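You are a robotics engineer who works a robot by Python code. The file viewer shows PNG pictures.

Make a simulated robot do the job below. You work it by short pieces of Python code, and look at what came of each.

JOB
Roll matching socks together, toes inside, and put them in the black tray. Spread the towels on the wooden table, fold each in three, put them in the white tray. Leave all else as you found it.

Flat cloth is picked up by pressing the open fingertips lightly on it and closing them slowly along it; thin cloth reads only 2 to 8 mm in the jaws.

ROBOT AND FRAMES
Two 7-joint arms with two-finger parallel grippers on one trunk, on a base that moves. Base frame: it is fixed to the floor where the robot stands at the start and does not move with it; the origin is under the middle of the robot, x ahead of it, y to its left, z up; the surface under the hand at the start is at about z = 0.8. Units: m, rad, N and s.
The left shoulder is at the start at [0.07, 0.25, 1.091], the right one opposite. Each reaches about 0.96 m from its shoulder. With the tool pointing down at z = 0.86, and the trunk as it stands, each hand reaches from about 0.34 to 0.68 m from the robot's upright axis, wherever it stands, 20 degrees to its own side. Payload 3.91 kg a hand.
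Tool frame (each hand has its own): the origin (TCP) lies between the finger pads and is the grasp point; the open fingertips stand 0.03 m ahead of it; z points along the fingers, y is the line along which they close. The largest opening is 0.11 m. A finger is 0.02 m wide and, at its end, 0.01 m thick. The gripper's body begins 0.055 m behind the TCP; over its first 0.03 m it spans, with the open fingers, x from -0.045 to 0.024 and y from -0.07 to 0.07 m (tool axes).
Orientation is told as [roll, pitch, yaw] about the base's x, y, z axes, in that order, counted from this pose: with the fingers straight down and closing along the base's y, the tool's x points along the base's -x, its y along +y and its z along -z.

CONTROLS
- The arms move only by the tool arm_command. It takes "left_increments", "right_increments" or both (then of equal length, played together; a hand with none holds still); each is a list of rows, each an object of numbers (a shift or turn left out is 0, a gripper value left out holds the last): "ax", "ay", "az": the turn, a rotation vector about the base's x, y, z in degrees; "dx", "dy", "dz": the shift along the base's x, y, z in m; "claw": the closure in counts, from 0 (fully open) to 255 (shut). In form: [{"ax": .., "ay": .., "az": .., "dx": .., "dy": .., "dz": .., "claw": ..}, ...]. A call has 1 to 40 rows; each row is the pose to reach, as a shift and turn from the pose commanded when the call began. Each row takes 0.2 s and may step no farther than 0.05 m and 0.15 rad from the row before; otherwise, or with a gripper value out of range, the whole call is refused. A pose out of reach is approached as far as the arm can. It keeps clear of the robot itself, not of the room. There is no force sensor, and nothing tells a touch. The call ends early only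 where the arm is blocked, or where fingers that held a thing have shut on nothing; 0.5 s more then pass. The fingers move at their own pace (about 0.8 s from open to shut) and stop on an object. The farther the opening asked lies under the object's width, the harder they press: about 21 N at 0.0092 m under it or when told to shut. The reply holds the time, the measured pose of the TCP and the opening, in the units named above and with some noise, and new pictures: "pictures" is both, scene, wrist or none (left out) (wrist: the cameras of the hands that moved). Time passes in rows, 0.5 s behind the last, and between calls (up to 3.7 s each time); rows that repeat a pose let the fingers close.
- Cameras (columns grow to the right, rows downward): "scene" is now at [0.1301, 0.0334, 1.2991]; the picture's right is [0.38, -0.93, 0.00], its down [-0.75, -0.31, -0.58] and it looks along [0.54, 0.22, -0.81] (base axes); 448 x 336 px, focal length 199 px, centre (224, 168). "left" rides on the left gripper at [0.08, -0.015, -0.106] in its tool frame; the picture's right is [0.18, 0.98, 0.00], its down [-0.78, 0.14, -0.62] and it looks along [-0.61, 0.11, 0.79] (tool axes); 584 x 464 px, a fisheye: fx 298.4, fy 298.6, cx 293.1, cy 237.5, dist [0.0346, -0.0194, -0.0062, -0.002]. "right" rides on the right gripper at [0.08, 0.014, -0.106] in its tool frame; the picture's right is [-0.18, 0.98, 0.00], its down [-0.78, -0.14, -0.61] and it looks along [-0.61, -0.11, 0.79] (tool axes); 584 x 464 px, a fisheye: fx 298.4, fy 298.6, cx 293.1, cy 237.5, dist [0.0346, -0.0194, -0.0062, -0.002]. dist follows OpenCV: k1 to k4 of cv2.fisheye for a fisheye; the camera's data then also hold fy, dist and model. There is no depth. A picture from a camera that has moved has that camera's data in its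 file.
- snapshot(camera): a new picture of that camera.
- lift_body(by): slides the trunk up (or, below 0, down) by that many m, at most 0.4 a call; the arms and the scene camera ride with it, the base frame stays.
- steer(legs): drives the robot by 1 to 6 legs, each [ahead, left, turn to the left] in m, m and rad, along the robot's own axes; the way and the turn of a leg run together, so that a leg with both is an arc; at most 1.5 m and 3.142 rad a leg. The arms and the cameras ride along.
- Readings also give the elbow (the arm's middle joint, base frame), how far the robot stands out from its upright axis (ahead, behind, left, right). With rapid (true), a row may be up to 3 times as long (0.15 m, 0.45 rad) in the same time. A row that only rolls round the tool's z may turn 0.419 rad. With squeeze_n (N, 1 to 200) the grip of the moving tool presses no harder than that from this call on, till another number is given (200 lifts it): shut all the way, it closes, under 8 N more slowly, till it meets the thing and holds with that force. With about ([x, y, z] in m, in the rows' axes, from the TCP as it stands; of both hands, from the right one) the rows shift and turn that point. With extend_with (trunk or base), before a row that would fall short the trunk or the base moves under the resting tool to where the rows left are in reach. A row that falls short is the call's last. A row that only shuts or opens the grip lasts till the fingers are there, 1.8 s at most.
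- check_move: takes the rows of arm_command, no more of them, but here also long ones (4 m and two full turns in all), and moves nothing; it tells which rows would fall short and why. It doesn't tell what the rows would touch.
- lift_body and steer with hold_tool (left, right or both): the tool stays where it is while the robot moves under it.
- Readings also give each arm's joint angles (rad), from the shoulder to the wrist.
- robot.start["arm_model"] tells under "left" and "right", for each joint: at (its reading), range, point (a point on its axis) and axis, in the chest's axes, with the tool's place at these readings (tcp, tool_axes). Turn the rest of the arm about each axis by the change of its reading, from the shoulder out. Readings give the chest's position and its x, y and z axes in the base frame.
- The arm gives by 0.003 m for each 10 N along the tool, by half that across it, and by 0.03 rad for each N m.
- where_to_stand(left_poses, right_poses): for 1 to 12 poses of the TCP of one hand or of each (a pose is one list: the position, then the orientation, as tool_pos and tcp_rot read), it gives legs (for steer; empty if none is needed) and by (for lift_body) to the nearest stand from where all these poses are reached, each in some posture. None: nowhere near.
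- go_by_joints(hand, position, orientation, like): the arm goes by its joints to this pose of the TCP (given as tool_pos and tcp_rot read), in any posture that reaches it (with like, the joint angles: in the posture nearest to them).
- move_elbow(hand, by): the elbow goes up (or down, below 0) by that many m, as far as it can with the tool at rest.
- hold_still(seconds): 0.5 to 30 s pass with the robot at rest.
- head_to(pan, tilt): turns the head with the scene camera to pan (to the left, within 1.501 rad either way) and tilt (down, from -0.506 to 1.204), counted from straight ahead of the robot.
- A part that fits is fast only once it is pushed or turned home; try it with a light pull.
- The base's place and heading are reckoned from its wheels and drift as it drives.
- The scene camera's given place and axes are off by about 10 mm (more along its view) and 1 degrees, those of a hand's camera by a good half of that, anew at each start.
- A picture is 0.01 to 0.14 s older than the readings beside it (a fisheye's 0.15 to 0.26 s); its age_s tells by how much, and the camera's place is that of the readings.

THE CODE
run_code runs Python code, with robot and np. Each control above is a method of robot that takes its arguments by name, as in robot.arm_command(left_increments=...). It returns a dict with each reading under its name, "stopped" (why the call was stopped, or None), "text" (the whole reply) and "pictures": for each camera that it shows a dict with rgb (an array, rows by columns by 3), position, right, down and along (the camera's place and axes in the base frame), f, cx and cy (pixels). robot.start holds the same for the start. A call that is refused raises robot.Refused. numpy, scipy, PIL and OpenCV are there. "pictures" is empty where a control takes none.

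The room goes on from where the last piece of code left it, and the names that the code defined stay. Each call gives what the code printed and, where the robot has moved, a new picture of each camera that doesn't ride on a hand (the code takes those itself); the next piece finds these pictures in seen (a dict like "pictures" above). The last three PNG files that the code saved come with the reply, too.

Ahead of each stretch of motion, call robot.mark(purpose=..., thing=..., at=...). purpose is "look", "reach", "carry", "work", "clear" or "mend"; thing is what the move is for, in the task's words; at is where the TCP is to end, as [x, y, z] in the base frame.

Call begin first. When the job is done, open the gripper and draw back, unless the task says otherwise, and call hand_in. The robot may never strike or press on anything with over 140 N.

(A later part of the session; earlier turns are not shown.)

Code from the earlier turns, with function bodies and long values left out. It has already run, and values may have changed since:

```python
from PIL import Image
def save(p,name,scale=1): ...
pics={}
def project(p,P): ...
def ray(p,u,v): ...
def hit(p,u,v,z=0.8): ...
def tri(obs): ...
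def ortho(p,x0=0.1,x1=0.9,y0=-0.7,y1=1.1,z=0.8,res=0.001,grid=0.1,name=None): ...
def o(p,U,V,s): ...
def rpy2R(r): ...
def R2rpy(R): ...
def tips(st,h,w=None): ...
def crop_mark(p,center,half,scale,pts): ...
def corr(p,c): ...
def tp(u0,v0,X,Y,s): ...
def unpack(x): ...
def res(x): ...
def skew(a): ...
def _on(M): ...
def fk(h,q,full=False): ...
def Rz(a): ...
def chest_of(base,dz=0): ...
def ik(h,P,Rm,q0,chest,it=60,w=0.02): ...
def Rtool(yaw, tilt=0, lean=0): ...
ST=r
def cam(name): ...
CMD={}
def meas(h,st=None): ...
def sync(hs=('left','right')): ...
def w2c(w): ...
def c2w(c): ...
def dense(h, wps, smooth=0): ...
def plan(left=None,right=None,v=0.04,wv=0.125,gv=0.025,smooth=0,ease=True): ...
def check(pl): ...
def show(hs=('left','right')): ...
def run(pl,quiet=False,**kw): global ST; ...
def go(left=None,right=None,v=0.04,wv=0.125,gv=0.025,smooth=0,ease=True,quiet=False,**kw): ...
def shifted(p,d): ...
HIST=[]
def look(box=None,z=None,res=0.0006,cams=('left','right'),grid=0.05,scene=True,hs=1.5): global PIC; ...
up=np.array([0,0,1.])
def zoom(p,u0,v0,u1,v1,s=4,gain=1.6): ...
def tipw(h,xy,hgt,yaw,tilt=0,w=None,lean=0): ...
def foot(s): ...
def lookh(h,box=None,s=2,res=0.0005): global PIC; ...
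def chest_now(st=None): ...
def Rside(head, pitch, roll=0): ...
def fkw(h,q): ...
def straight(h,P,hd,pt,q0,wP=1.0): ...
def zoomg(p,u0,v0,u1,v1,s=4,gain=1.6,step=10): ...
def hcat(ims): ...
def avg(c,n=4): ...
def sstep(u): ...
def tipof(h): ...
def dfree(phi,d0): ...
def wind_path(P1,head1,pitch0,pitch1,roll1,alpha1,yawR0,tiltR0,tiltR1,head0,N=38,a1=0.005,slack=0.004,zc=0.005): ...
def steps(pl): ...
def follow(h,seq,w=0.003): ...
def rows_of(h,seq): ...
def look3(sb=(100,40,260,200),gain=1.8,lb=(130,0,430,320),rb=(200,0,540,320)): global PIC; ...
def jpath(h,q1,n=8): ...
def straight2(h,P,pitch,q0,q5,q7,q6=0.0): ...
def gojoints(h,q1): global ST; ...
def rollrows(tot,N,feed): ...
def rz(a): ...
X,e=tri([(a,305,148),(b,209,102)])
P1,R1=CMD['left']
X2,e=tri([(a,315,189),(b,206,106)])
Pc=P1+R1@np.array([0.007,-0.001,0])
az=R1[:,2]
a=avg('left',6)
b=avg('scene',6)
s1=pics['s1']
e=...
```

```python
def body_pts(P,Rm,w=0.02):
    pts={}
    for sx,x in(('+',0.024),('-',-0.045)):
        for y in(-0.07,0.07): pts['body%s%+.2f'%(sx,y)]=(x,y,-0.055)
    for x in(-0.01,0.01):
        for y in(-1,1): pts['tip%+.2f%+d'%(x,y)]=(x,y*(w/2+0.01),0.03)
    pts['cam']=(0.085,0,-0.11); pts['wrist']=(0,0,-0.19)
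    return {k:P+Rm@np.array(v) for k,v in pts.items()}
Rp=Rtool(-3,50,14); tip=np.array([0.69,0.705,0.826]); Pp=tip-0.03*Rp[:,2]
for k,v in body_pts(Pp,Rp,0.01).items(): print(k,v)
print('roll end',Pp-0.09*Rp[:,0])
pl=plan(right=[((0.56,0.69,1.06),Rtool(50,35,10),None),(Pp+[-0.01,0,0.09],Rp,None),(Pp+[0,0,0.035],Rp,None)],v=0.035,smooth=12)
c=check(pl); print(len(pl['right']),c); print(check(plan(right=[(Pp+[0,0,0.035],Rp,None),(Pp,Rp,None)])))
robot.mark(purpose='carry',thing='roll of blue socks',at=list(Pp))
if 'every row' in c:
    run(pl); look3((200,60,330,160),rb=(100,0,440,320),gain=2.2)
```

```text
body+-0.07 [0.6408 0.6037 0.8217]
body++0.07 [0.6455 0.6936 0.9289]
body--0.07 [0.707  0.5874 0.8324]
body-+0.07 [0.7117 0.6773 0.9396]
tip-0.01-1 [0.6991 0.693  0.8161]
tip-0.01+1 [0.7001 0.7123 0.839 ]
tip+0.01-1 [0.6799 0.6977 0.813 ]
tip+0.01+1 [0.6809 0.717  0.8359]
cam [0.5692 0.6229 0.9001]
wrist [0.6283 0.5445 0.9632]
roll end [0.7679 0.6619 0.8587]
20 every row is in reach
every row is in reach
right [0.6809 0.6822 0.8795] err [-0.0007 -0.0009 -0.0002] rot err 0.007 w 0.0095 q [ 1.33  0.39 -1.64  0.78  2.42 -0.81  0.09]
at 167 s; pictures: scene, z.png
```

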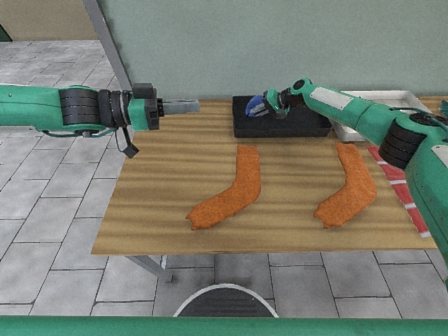

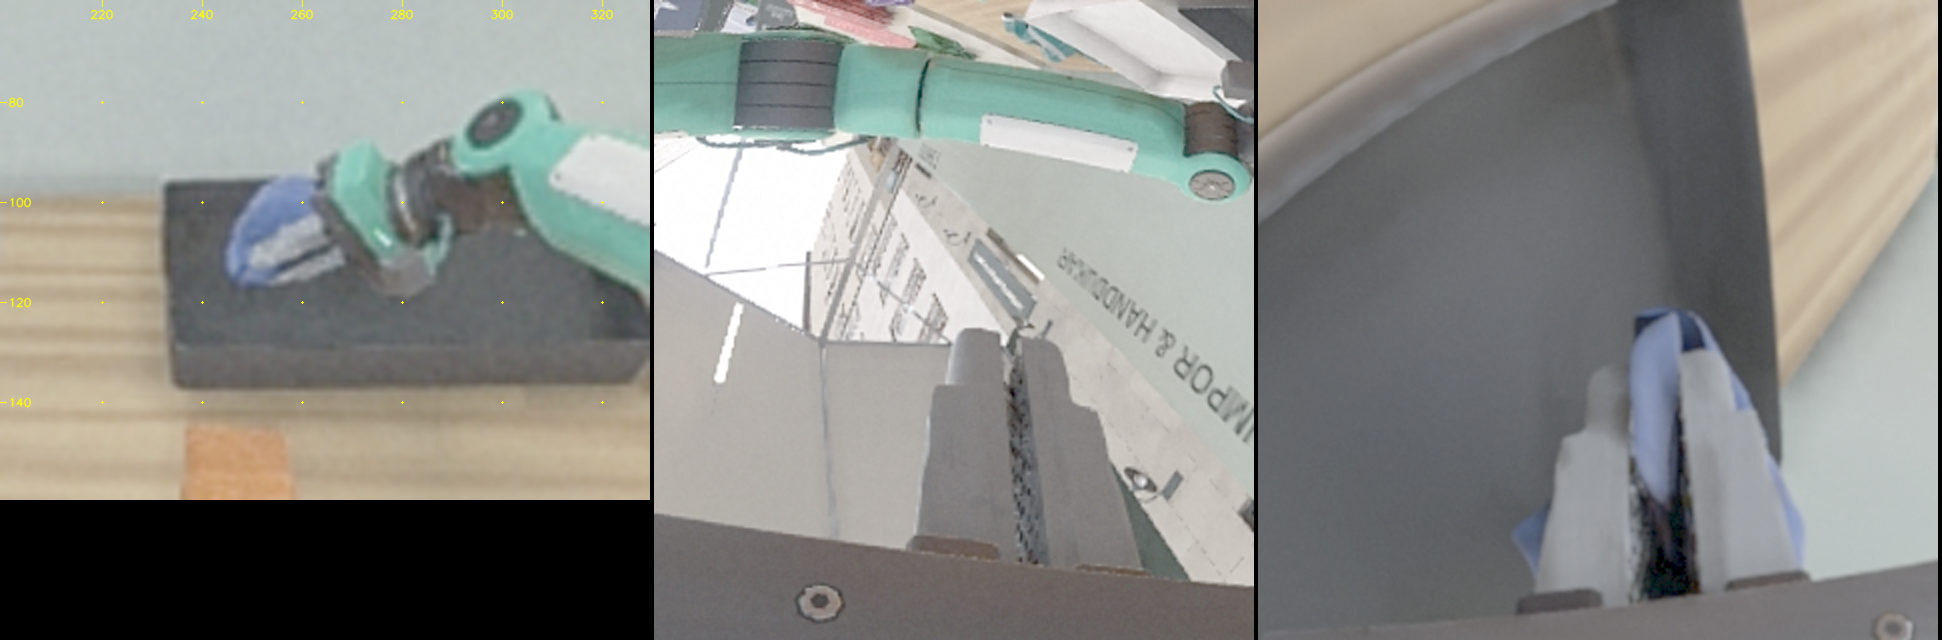

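```python
P2=Pp+[0.005,-0.008,0.001]
go(right=[(P2,None,None)],v=0.02)
robot.mark(purpose='clear',thing='roll of blue socks',at=list(P2-Rp[:,2]*0.08+up*0.06))
P3=P2+Rp[:,1]*0.012
go(right=[(P3,None,0.036),(P3+Rp[:,0]*0.018-Rp[:,2]*0.012+up*0.003,None,0.036),(P3+Rp[:,0]*0.022-Rp[:,2]*0.05+up*0.02,None,0.04),(P3+Rp[:,0]*0.02-Rp[:,2]*0.07+up*0.07,None,0.05)],v=0.02,gv=0.012,ease=False,smooth=6)
look3((200,60,330,160),rb=(100,0,440,320),gain=2.2)
```

```text
right [0.6851 0.6741 0.8465] err [-0.0015 -0.001   0.0008] rot err 0.007 w 0.0097 q [ 1.27  0.35 -1.59  0.66  2.42 -0.85 -0.  ]
right [0.6468 0.6354 0.9665] err [-0.0014 -0.0011  0.001 ] rot err 0.003 w 0.0504 q [ 1.46  0.61 -1.66  1.09  2.34 -0.81  0.27]
at 171 s; pictures: scene, z.png
```

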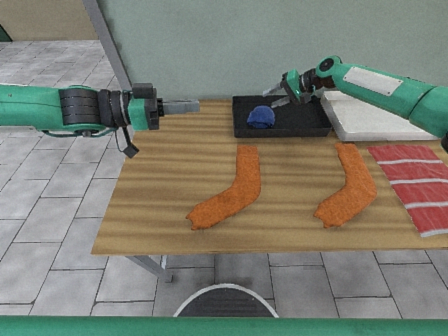

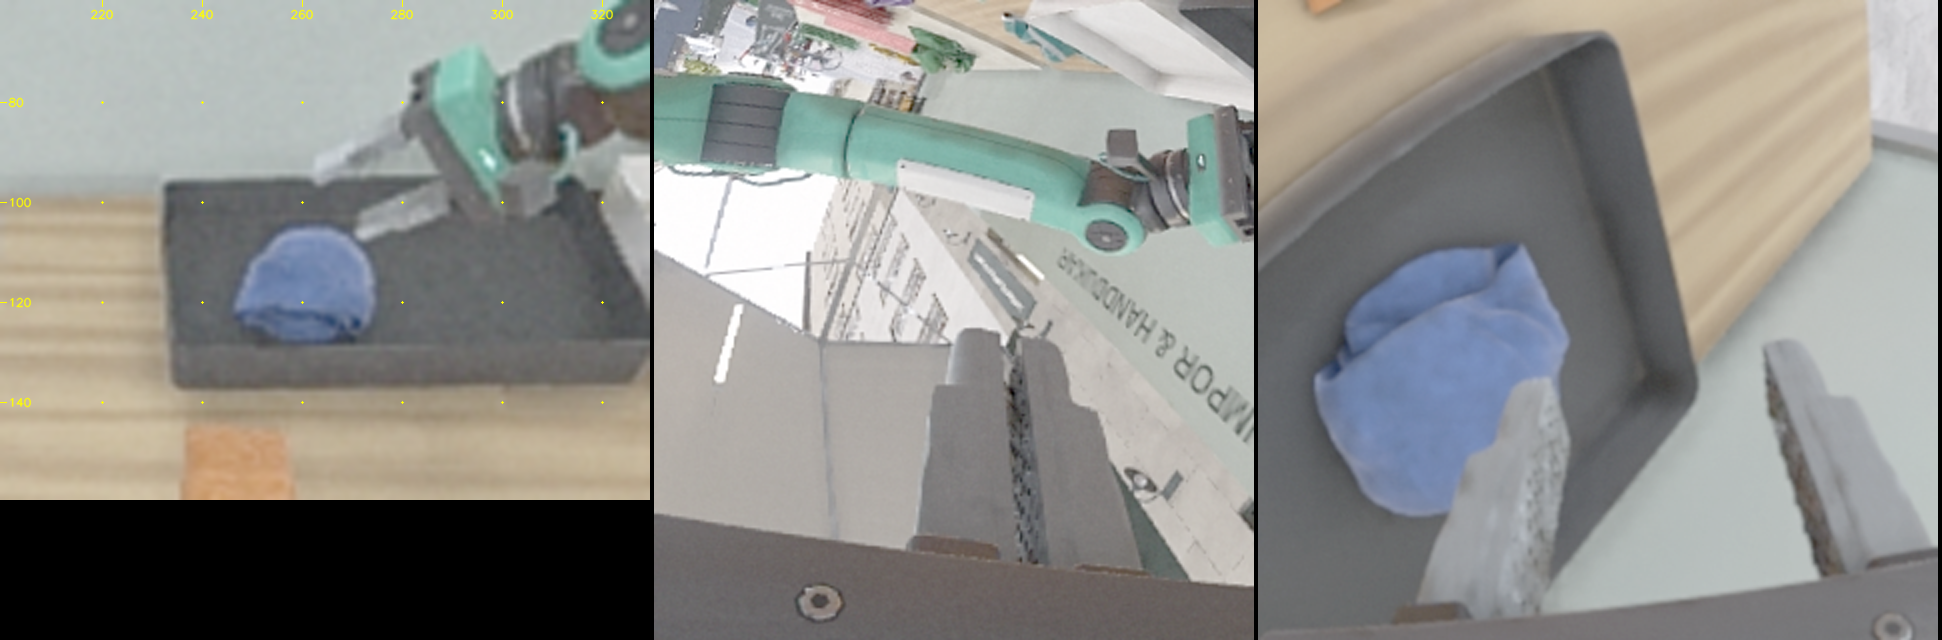

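```python
robot.mark(purpose='reach',thing='orange sock',at=[0.535,0.335,0.885])
pl=plan(right=[((0.57,0.45,0.97),Rtool(60,15,3),0.05),((0.540,0.335,0.885),Rtool(90),0.05)],smooth=15); c=check(pl); print(c)
if 'every row' in c: run(pl)
qw,e,m=ik('left',(0.315,1.075,1.05),Rside(-76,28),[1.1,1.45,-1.3,2.25,2.1,-0.55,2.3],chest_now(),w=0.002); print(qw,e,m)
jpath('left',qw)
lookh('right',(0.38,0.62,0.22,0.48))
```

```text
every row is in reach
right [0.5393 0.3336 0.8852] err [-0.0007 -0.0014  0.0002] rot err 0.006 w 0.0504 q [ 1.57  0.89 -1.89  1.17  1.7  -1.28 -1.31]
[ 1.0982  1.4727 -1.224   2.1461  2.3889 -0.7481  2.0237] 2.1018313016408132e-16 0.36720254389752016
[0. 0. 0.] head -75 pitch 6 roll 0 elbow [0.13 1.38 1.29]
[0.035 0.021 0.032] head -64 pitch -5 roll -63 elbow [0.13 1.39 1.26]
[0.078 0.067 0.037] head -48 pitch -9 roll -126 elbow [0.11 1.4  1.23]
[0.111 0.123 0.011] head -32 pitch -3 roll -189 elbow [0.09 1.41 1.21]
[ 0.118  0.173 -0.04 ] head -22 pitch 11 roll -250 elbow [0.07 1.42 1.19]
[ 0.095  0.203 -0.095] head -23 pitch 28 roll -311 elbow [0.05 1.43 1.18]
[ 0.05   0.208 -0.132] head -36 pitch 41 roll -372 elbow [0.02 1.44 1.17]
[-0.003  0.195 -0.132] head -59 pitch 41 roll -430 elbow [-0.    1.45  1.17]
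[-0.045  0.179 -0.092] head -76 pitch 28 roll -487 elbow [-0.03  1.45  1.17]
at 176 s; pictures: scene, h.png
```

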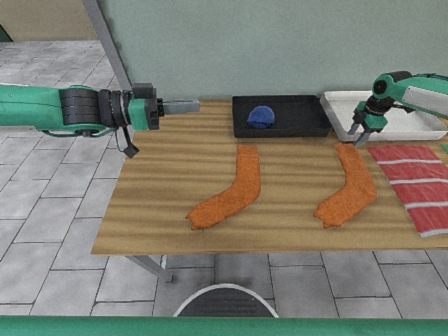

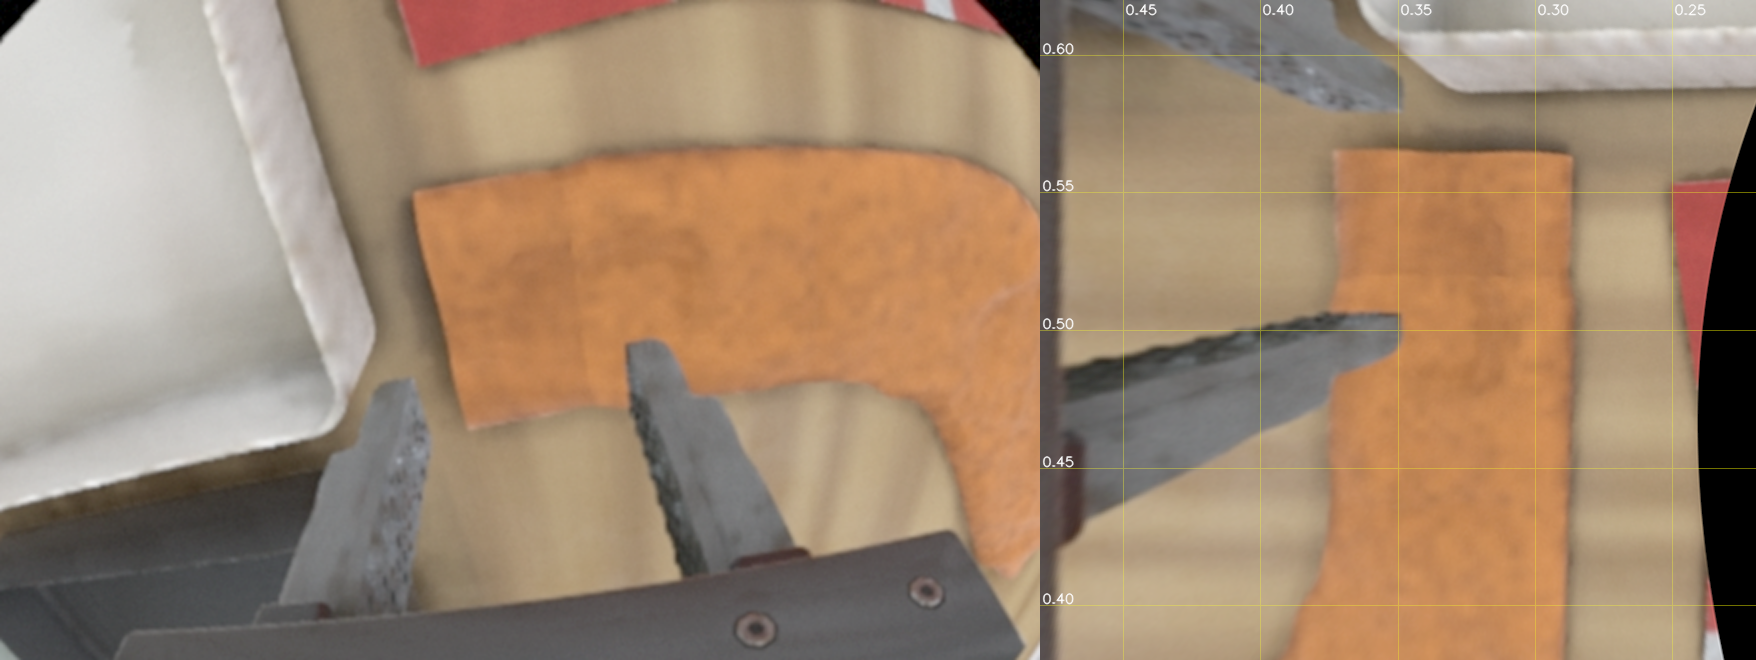

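```python
robot.mark(purpose='reach',thing='orange sock',at=[0.511,0.331,0.829])
go(right=[tipw('right',(0.532,0.331),0.0003,90,0,0.046)],v=0.025)
pl=plan(right=[tipw('right',(0.512,0.331),0.0001,90,0,0.0)],gv=0.008,ease=False); pl['right']+=[pl['right'][-1]]
run(pl,squeeze_n=14)
lookh('right',(0.38,0.62,0.22,0.48))
robot.mark(purpose='reach',thing='toes of the orange socks',at=[0.315,1.075,1.05])
gojoints('left',qw)
```

```text
right [0.5307 0.3297 0.8301] err [-0.0013 -0.0013  0.0011] rot err 0.007 w 0.0464 q [ 1.49  0.87 -1.92  1.14  1.71 -1.18 -1.32]
right [0.5101 0.33   0.8302] err [-0.0019 -0.001   0.0014] rot err 0.007 w 0.0034 q [ 1.5   0.93 -1.92  1.23  1.68 -1.17 -1.28]
stopped None took 6.800000000000011
left [0.3182 1.0772 1.0469] err [0. 0. 0.] rot err 0.000 w 0.0032 q [ 1.22  1.47 -1.35  2.14  2.4  -0.74  2.01]
at 186 s; pictures: scene, h.png
```

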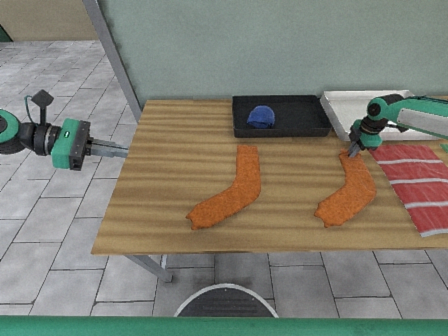

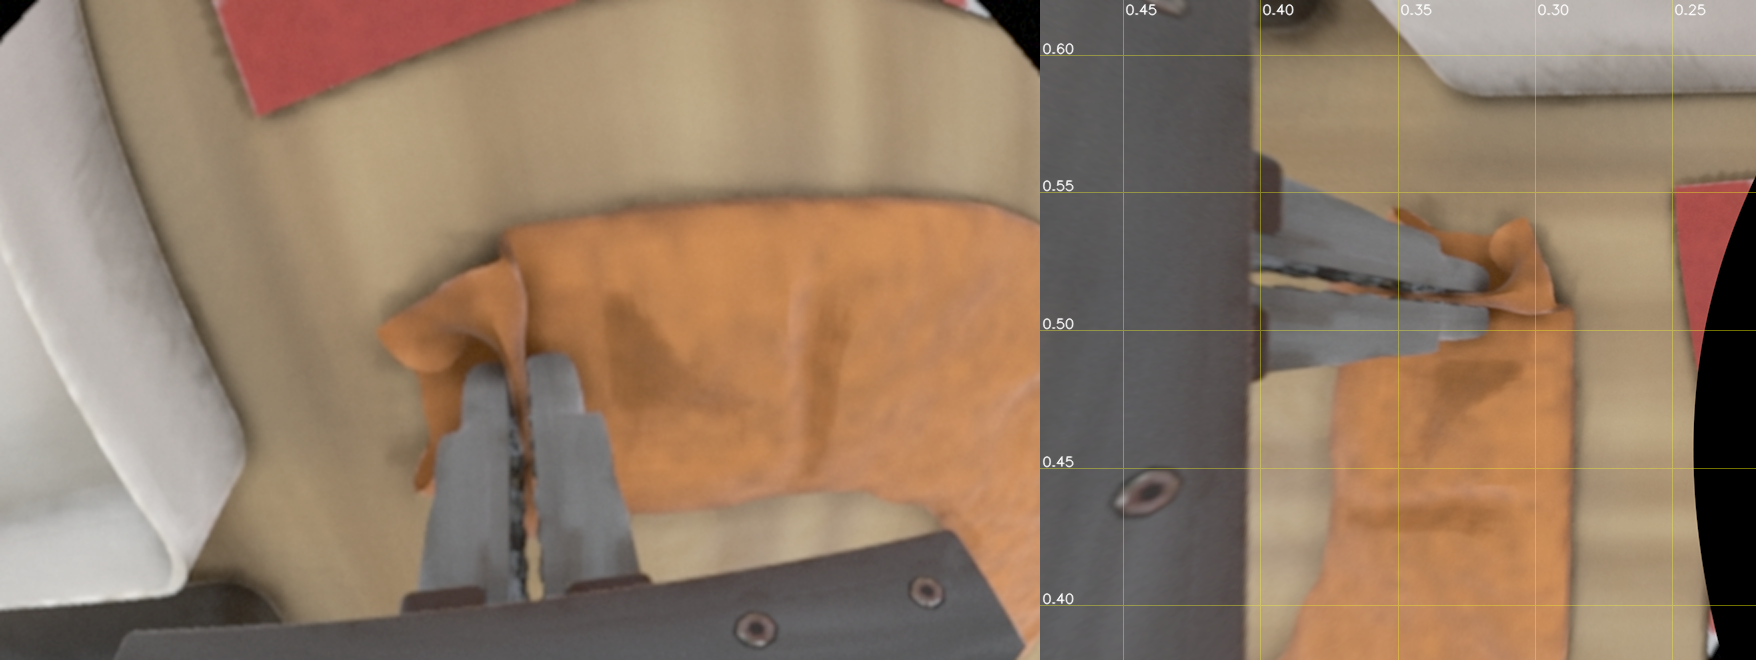

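```python
robot.mark(purpose='carry',thing='orange sock',at=[0.497,0.727,0.838])
pl=plan(right=[((0.47,0.38,0.97),Rtool(92,-5),None),((0.36,0.55,1.19),Rtool(100,-18),None),((0.27,0.815,1.205),Rtool(105,-20),None)],v=0.04,smooth=18)
c=check(pl); print(c)
if 'every row' in c:
    run(pl); look(None)
```

```text
every row is in reach
right [0.2687 0.8137 1.2051] err [-0.0013 -0.0013  0.0001] rot err 0.003 w 0.0036 q [ 2.17  0.38 -1.57  2.1   1.82 -1.44 -0.1 ]
at 192 s; pictures: scene, s.png, h.png
```

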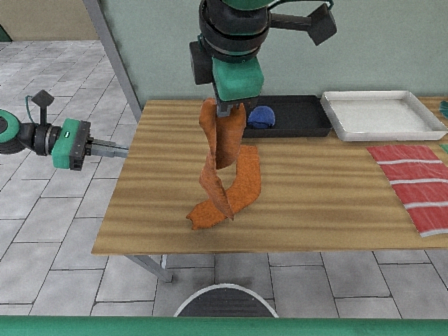

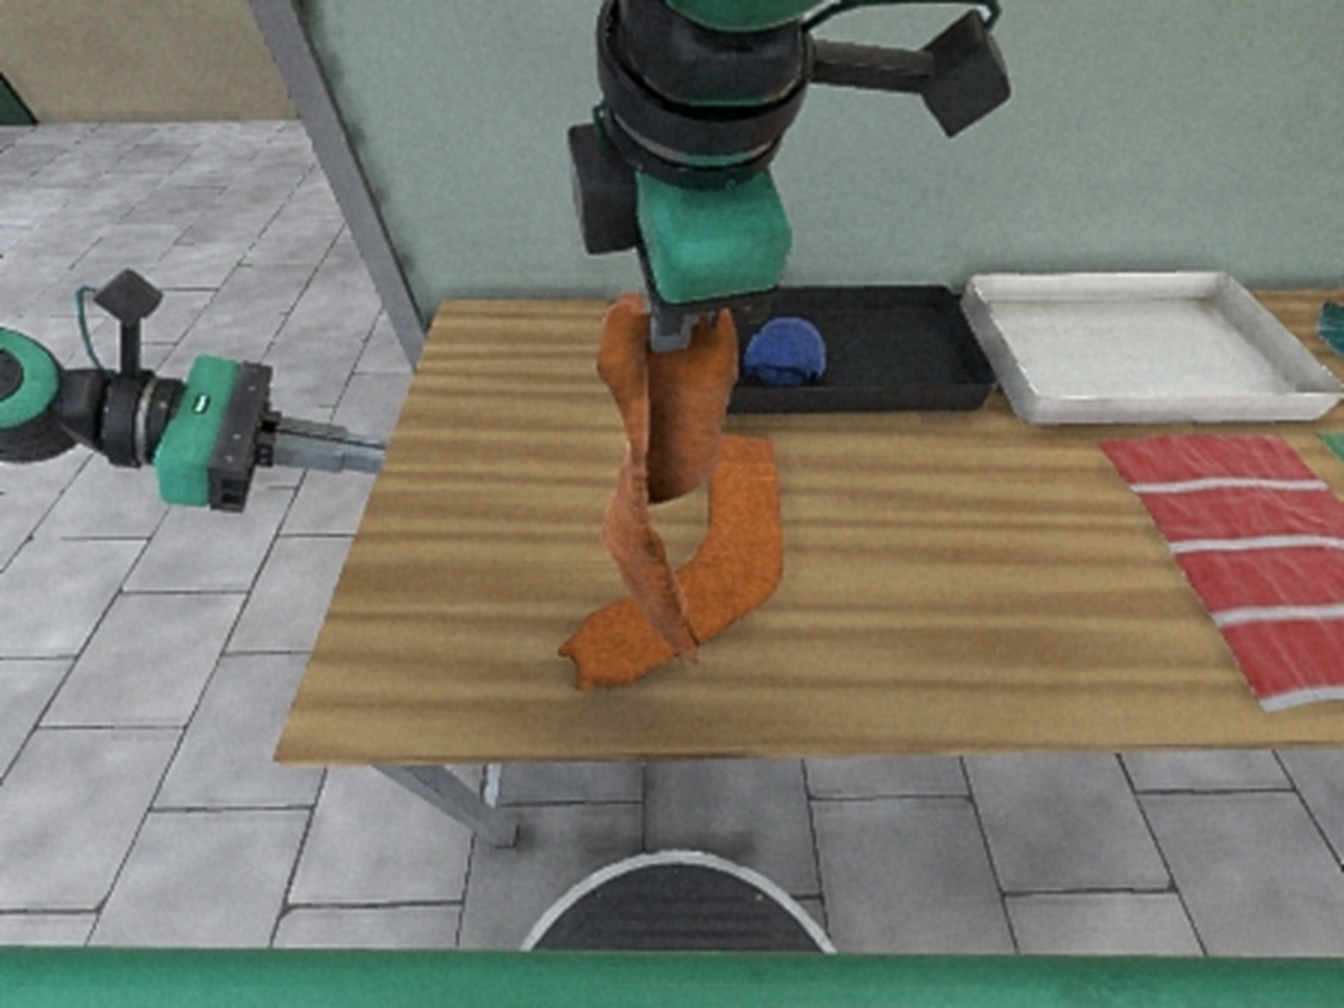

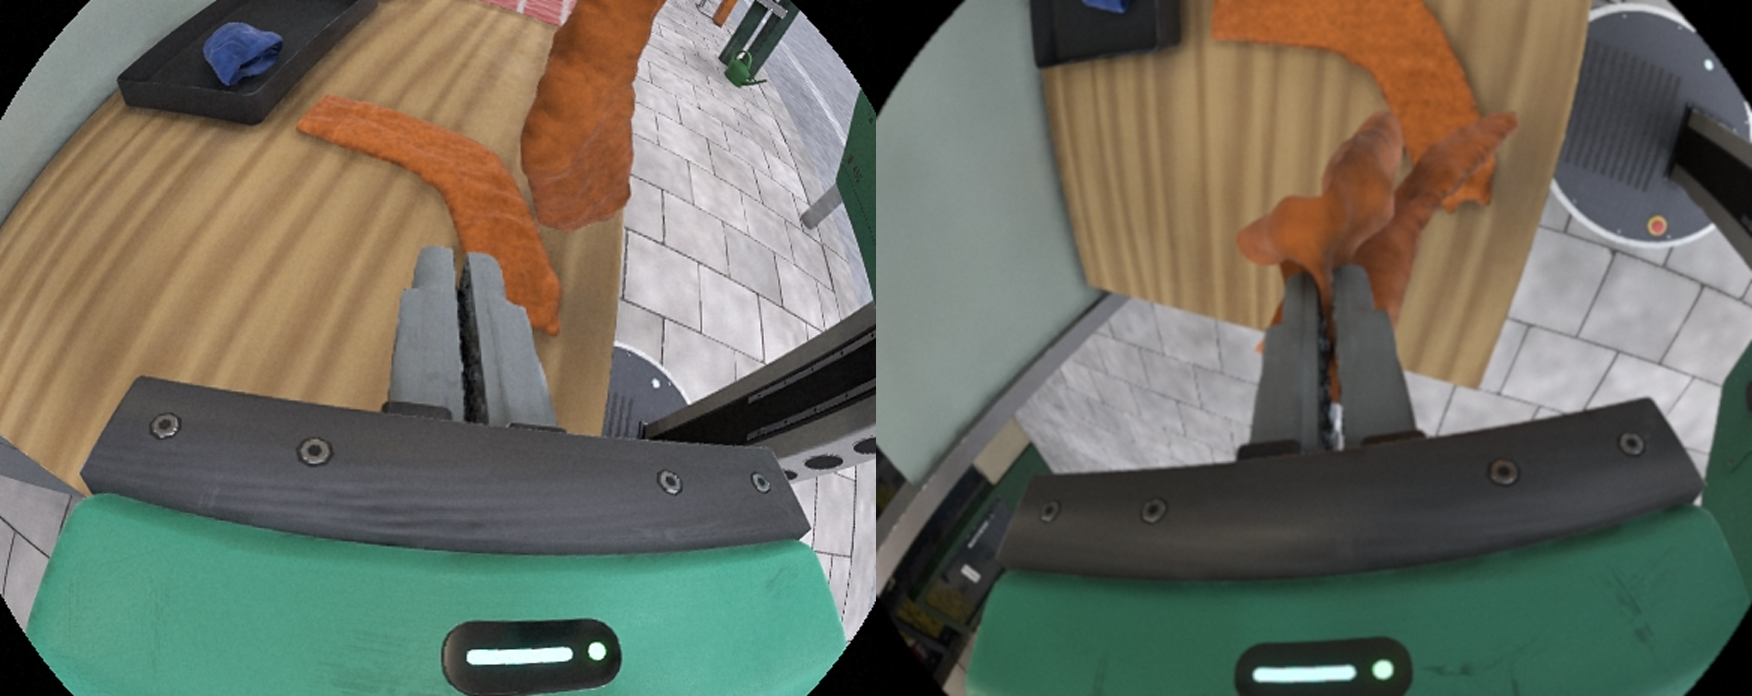

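```python
pl=plan(right=[((0.27,0.875,1.17),Rtool(105,-20),None),((0.335,0.79,1.07),Rtool(100,-15),None),((0.405,0.73,0.975),Rtool(93,-8),None),((0.468,0.727,0.895),Rtool(90,-3),None),((0.496,0.727,0.852),Rtool(90,0),None)],v=0.028,smooth=14)
c=check(pl); print(c)
if 'every row' in c:
    run(pl); look((0.15,0.62,0.62,1.0),res=0.0007,scene=False)
```

```text
every row is in reach
right [0.4951 0.7259 0.8525] err [-0.0009 -0.0011  0.0005] rot err 0.007 w 0.0036 q [ 1.57  0.35 -1.97  1.41  1.64 -1.18 -0.53]
at 199 s; pictures: scene, h.png, top.png
```

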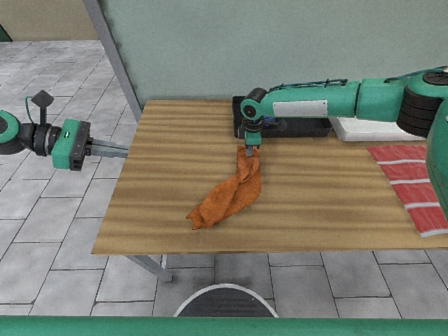

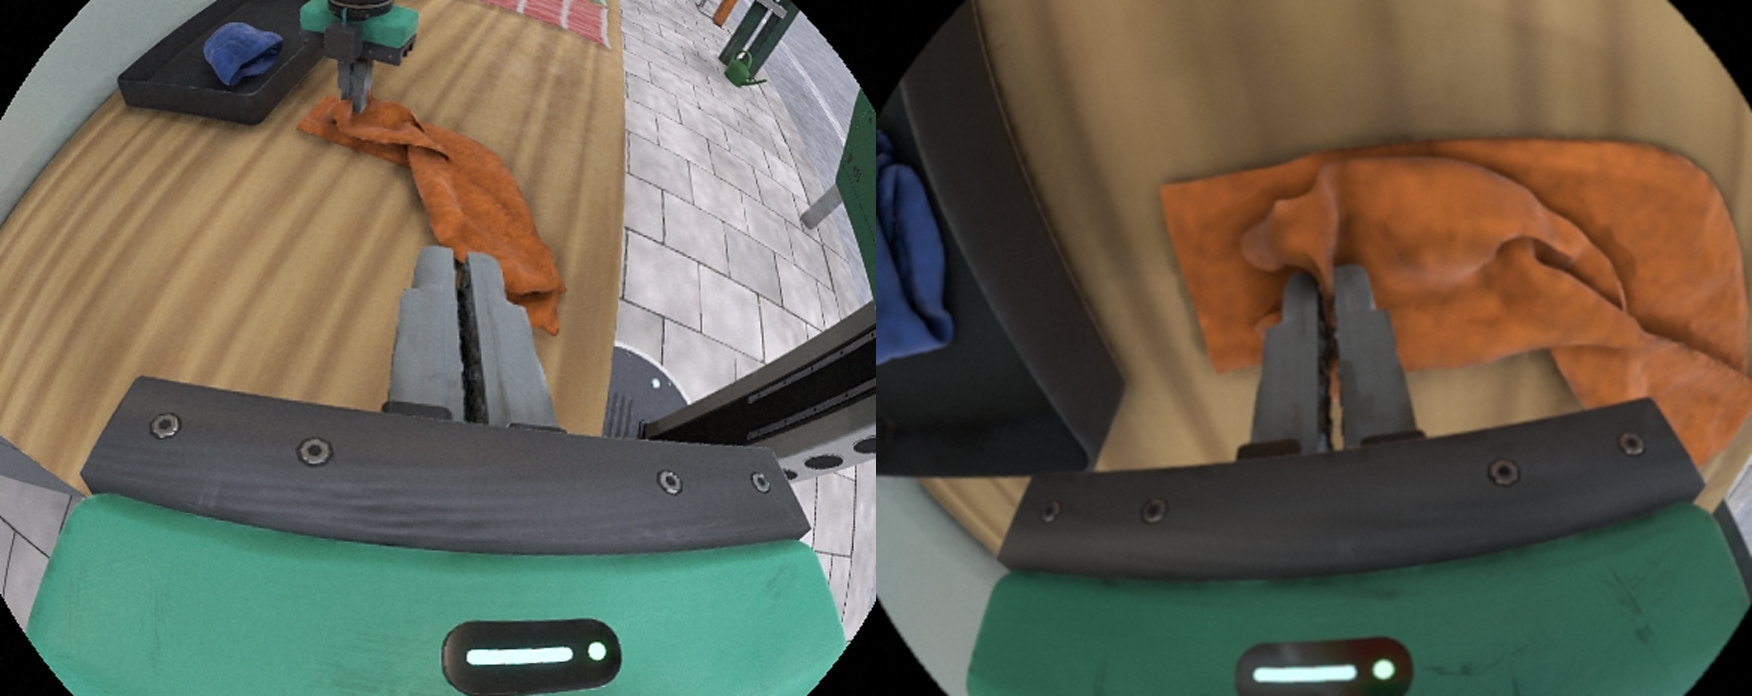

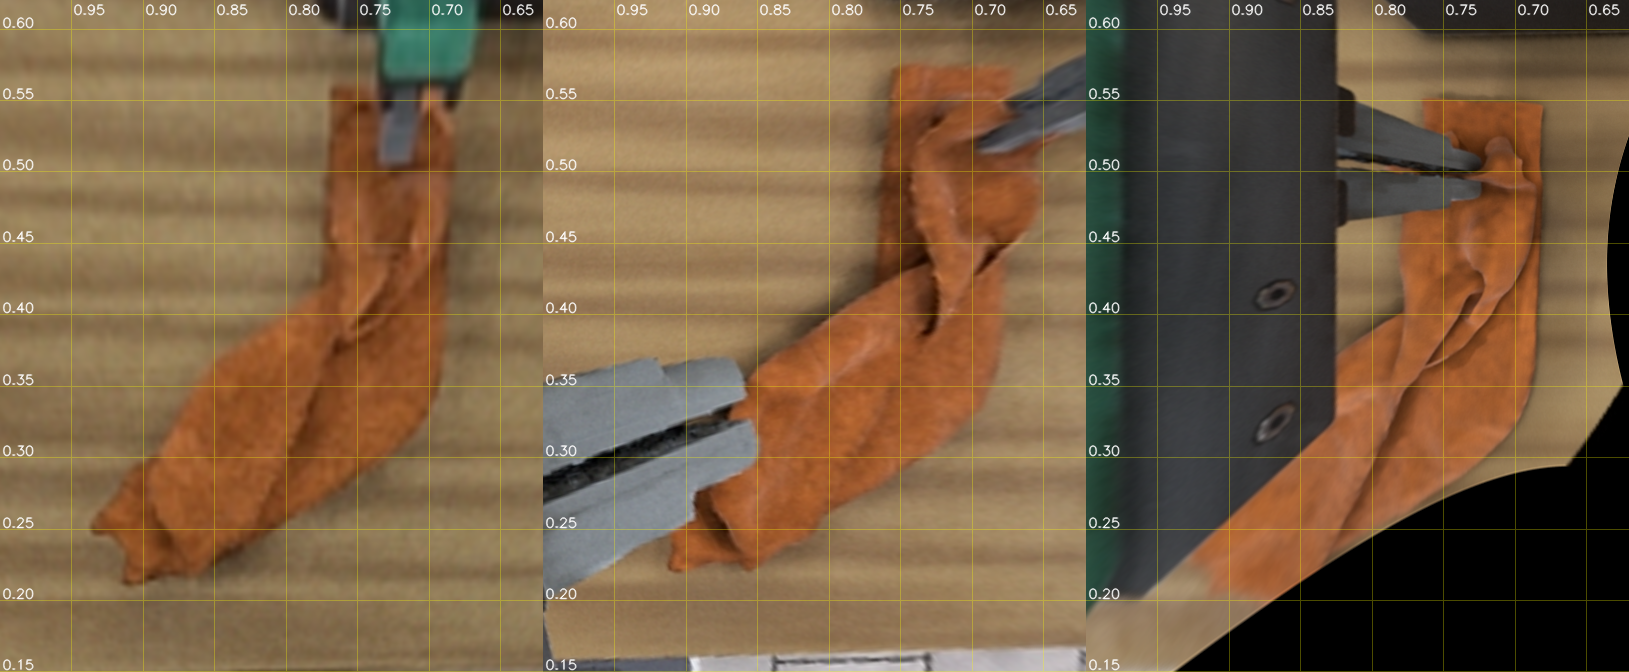

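```python
robot.mark(purpose='reach',thing='cuffs of the orange socks',at=[0.495,0.725,0.831])
go(right=[tipw('right',(0.496,0.725),0.010,90,0,0.0),tipw('right',(0.515,0.725),0.010,90,3,0.052),tipw('right',(0.515,0.725),0.0008,90,3,0.052)],v=0.015,gv=0.015,ease=False)
lookh('right',(0.35,0.60,0.60,0.85))
```

```text
right [0.5154 0.7239 0.8318] err [-0.0012 -0.0011  0.0023] rot err 0.007 w 0.0521 q [ 1.51  0.31 -1.94  1.26  1.69 -1.21 -0.64]
at 200 s; pictures: scene, h.png
```

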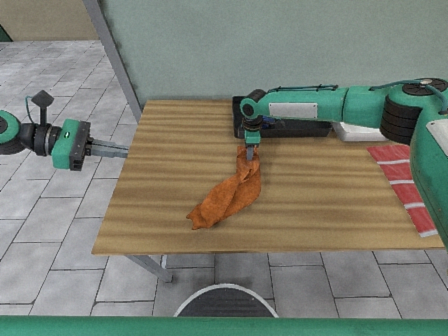

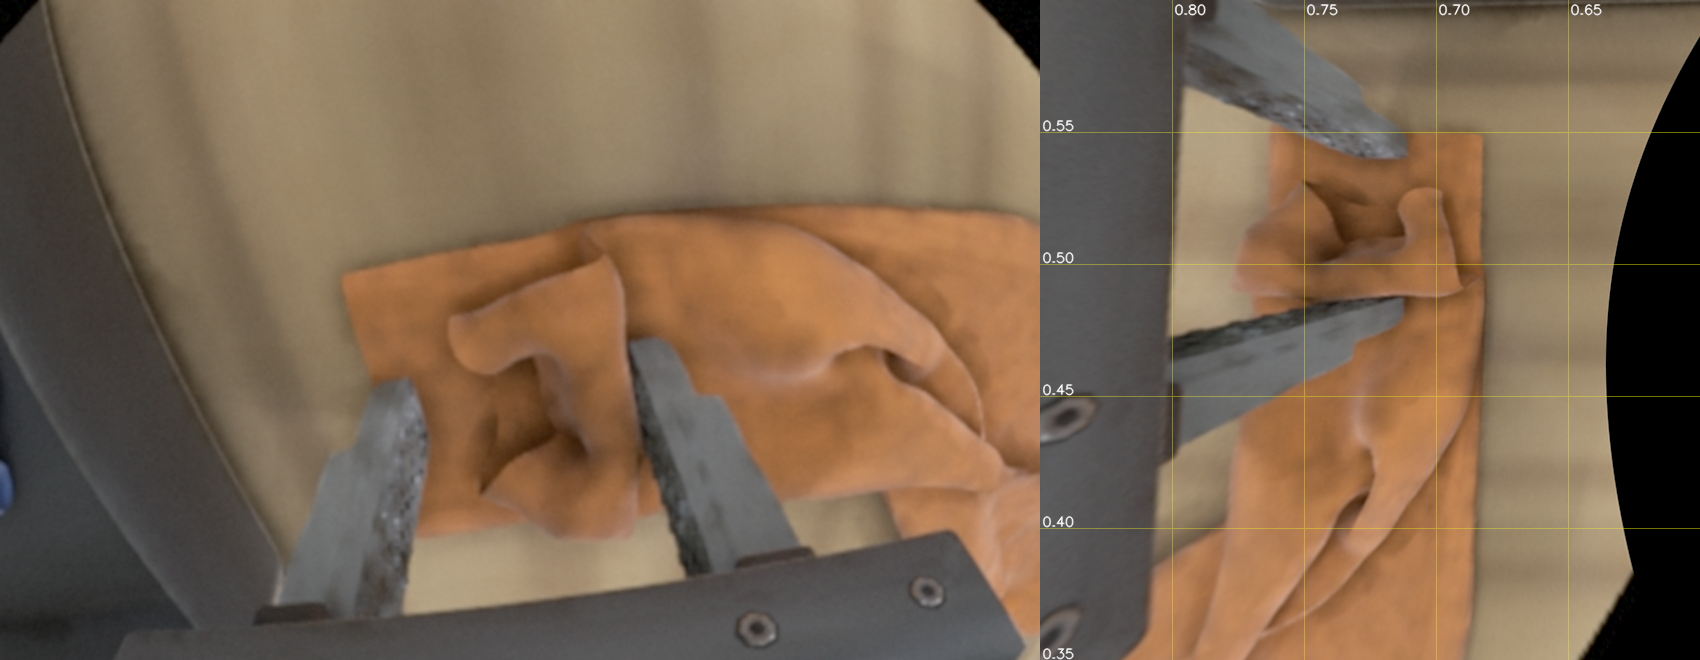

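```python
pl=plan(right=[tipw('right',(0.494,0.725),0.0003,90,7,0.0)],gv=0.008,ease=False); pl['right']+=[pl['right'][-1]]
run(pl,squeeze_n=14)
lookh('right',(0.35,0.60,0.60,0.85))
if ST['right_gripper_width']>0.005:
    robot.mark(purpose='carry',thing='orange socks',at=[0.39,0.865,1.31])
    pl=plan(right=[((0.47,0.735,0.93),Rtool(92,0),None),((0.42,0.79,1.08),Rtool(102,-12),None),((0.39,0.865,1.31),Rtool(110,-30),None)],left=[(None,None,0.09)],v=0.035,smooth=15)
    c=check(pl); print(c)
    if 'every row' in c:
        run(pl); look3((140,0,260,180),lb=(150,0,450,320))
```

```text
right [0.4976 0.7246 0.8317] err [-0.0001 -0.0004  0.0029] rot err 0.003 w 0.0067 q [ 1.5   0.32 -1.92  1.27  1.73 -1.26 -0.64]
every row is in reach
left [0.3178 1.077  1.0474] err [-0.0004 -0.0002  0.0005] rot err 0.005 w 0.0905 q [ 1.12  1.47 -1.24  2.15  2.39 -0.75  2.03]
right [0.3889 0.8644 1.31  ] err [-0.0011 -0.0006  0.    ] rot err 0.004 w 0.0063 q [ 2.22  0.27 -1.56  1.67  1.74 -1.44 -0.47]
at 210 s; pictures: scene, h.png, z.png
```

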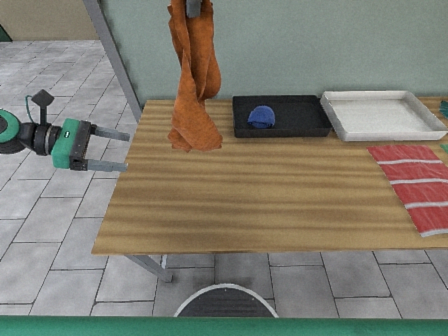

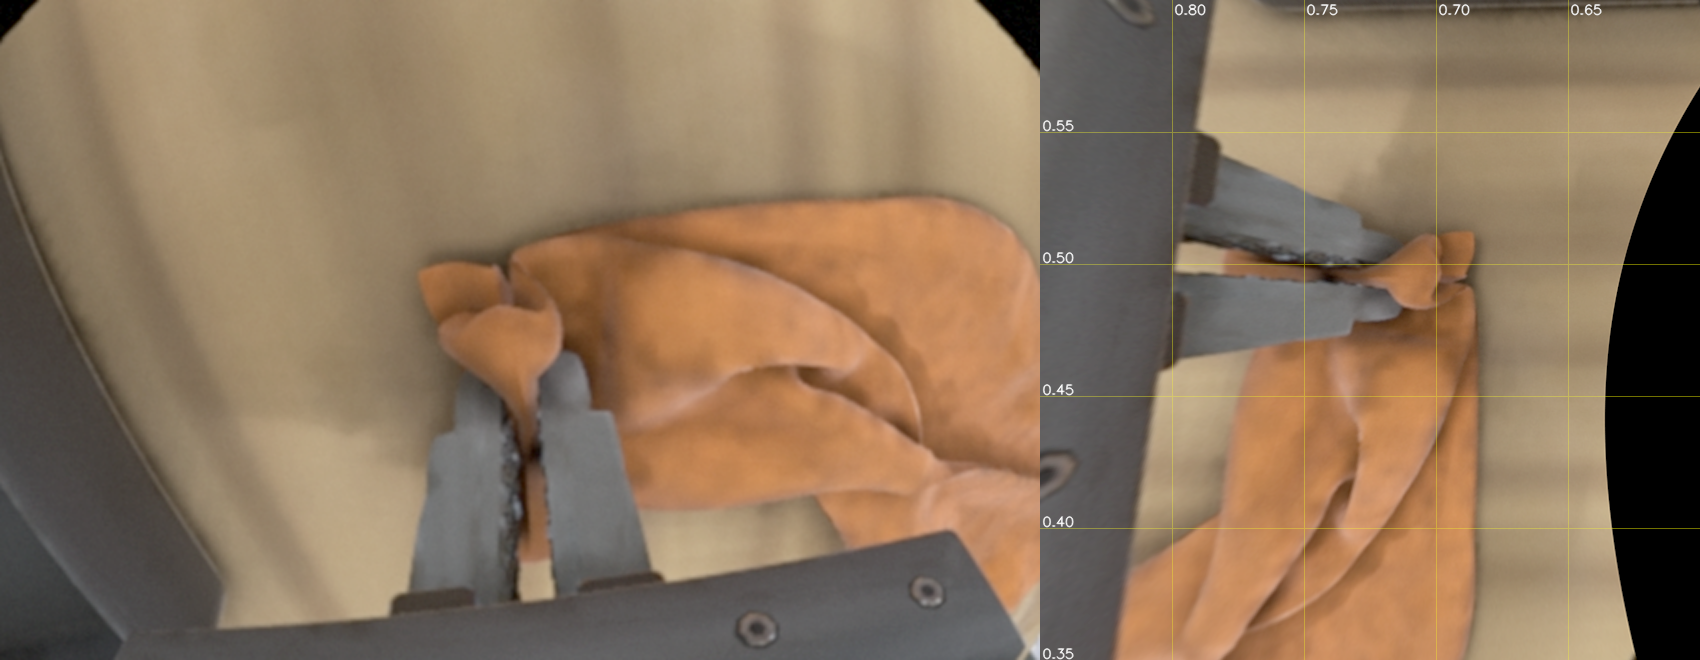

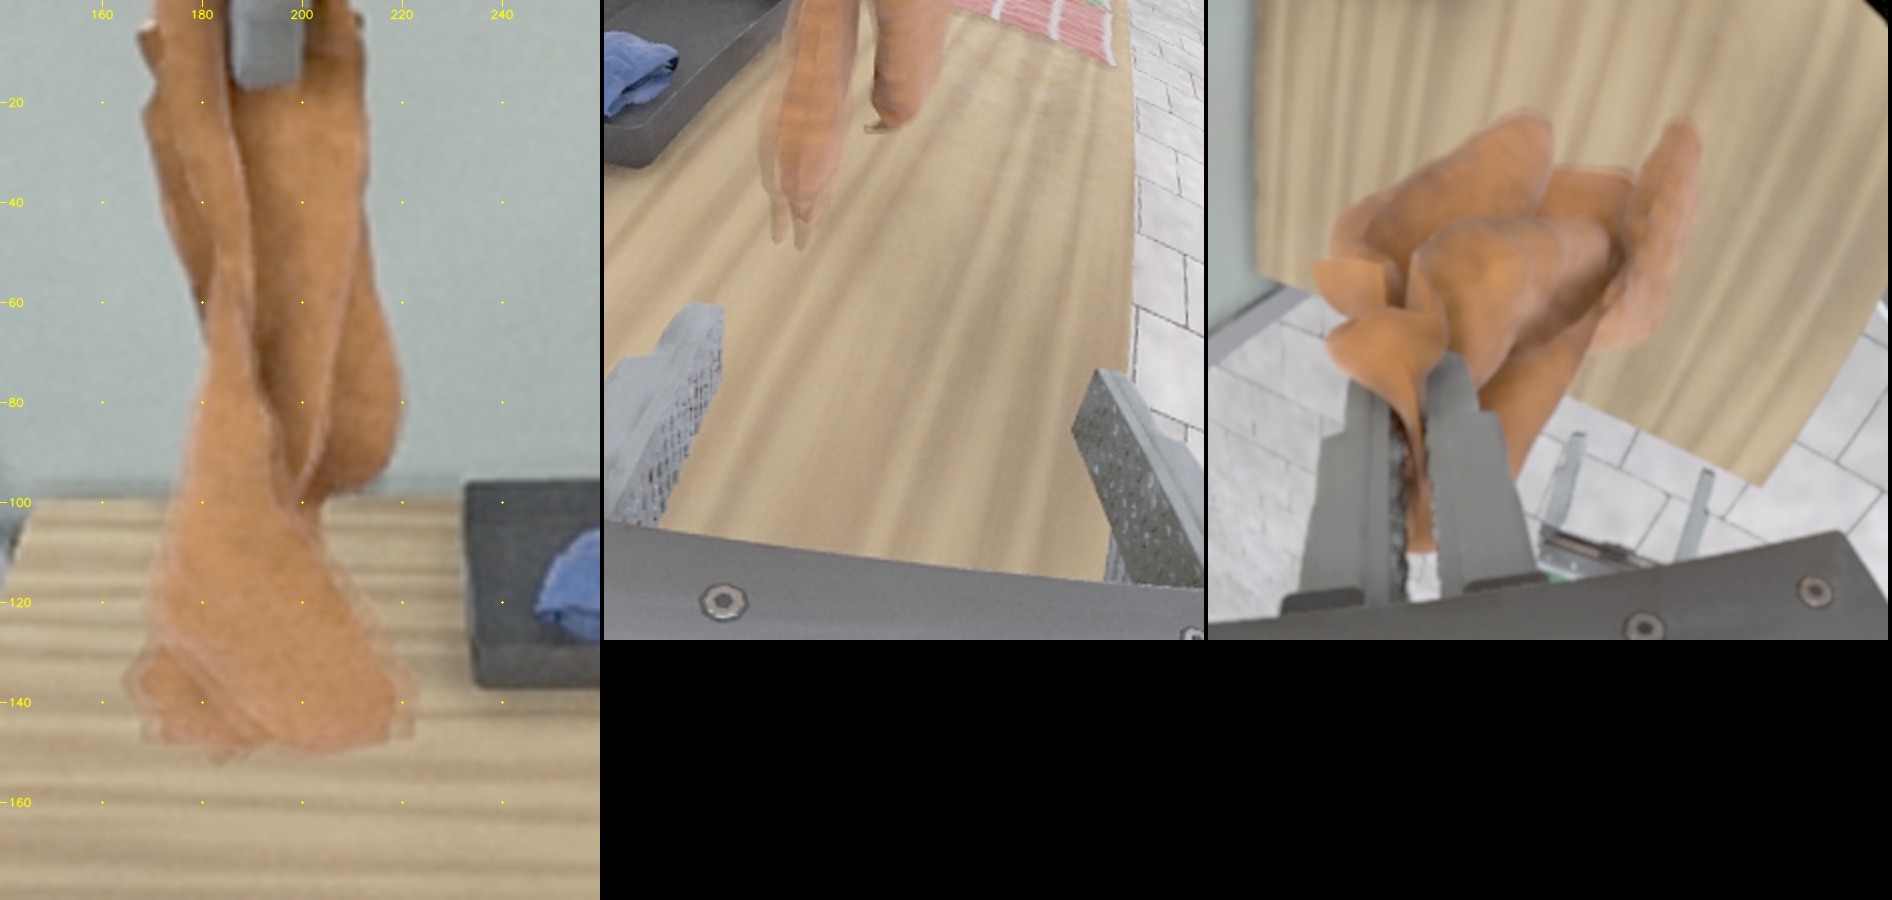

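```python
PIC={c:avg(c,3) for c in('scene','left','right')}; HIST.append((ST,PIC))
Image.fromarray(hcat([zoomg(PIC['scene'],150,0,240,165,6,1.6),zoomg(PIC['left'],200,0,350,150,5,1.6),zoomg(PIC['right'],250,40,470,260,3,1.6,20)])).save('z.png')
```

```text
at 211 s; pictures: z.png
```

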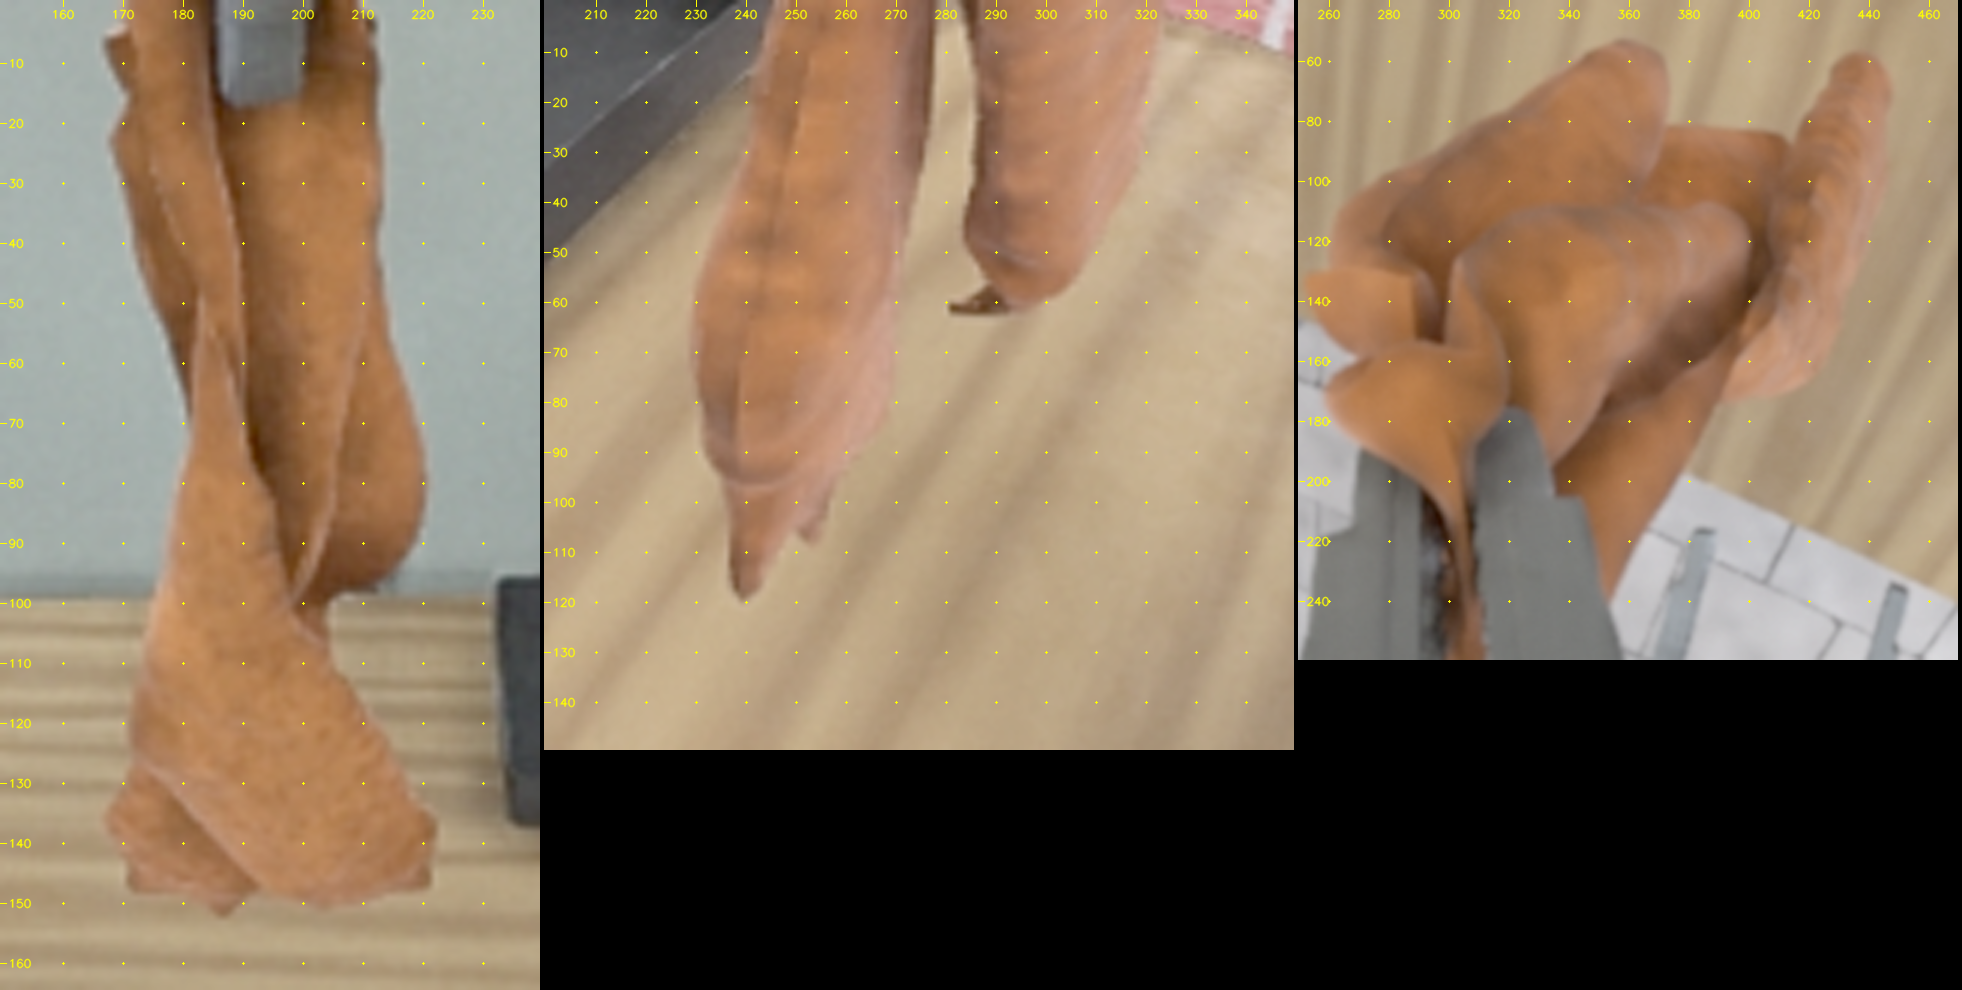

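```python
TR=tipof('right').copy(); print(TR)
def rt(tip,Rm,w=None): return (np.array(tip)-0.03*Rm[:,2],Rm,w)
robot.mark(purpose='mend',thing='orange socks',at=list(TR+up*0.03))
pl=plan(right=[rt(TR,Rtool(70,-12)),rt(TR-[0.01,0,0],Rtool(20,0)),rt(TR-[0.02,0,0],Rtool(-60,0))],wv=0.14)
c=check(pl); print(len(pl['right']),c); print(follow('right',pl['right'])[::5].round(2))
if 'every row' in c:
    run(pl); r=robot.snapshot(camera='scene')
    PIC={c:avg(c,2) for c in('scene','left','right')}; HIST.append((ST,PIC))
    Image.fromarray(hcat([zoomg(PIC['scene'],150,0,240,175,6,1.6),zoomg(PIC['left'],200,0,350,150,5,1.6),zoomg(PIC['right'],170,40,390,260,3,1.6,20)])).save('z.png')
```

```text
[0.4041 0.8701 1.284 ]
23 every row is in reach
[[ 2.22  0.25 -1.58  1.63  1.76 -1.46 -0.43  0.  ]
 [ 2.24  0.08 -1.66  1.32  2.02 -1.71  0.01  0.  ]
 [ 2.26  0.08 -1.72  1.25  2.2  -1.72  0.62  0.  ]
 [ 2.31  0.08 -1.81  1.25  2.32 -1.67  1.27  0.  ]
 [ 2.38  0.06 -1.9   1.27  2.41 -1.61  1.93  0.  ]]
right [0.3832 0.8696 1.3144] err [-0.0009 -0.0005  0.0004] rot err 0.004 w 0.0057 q [ 2.44  0.06 -1.98  1.3   2.49 -1.56  2.09]
at 218 s; pictures: scene, z.png
```

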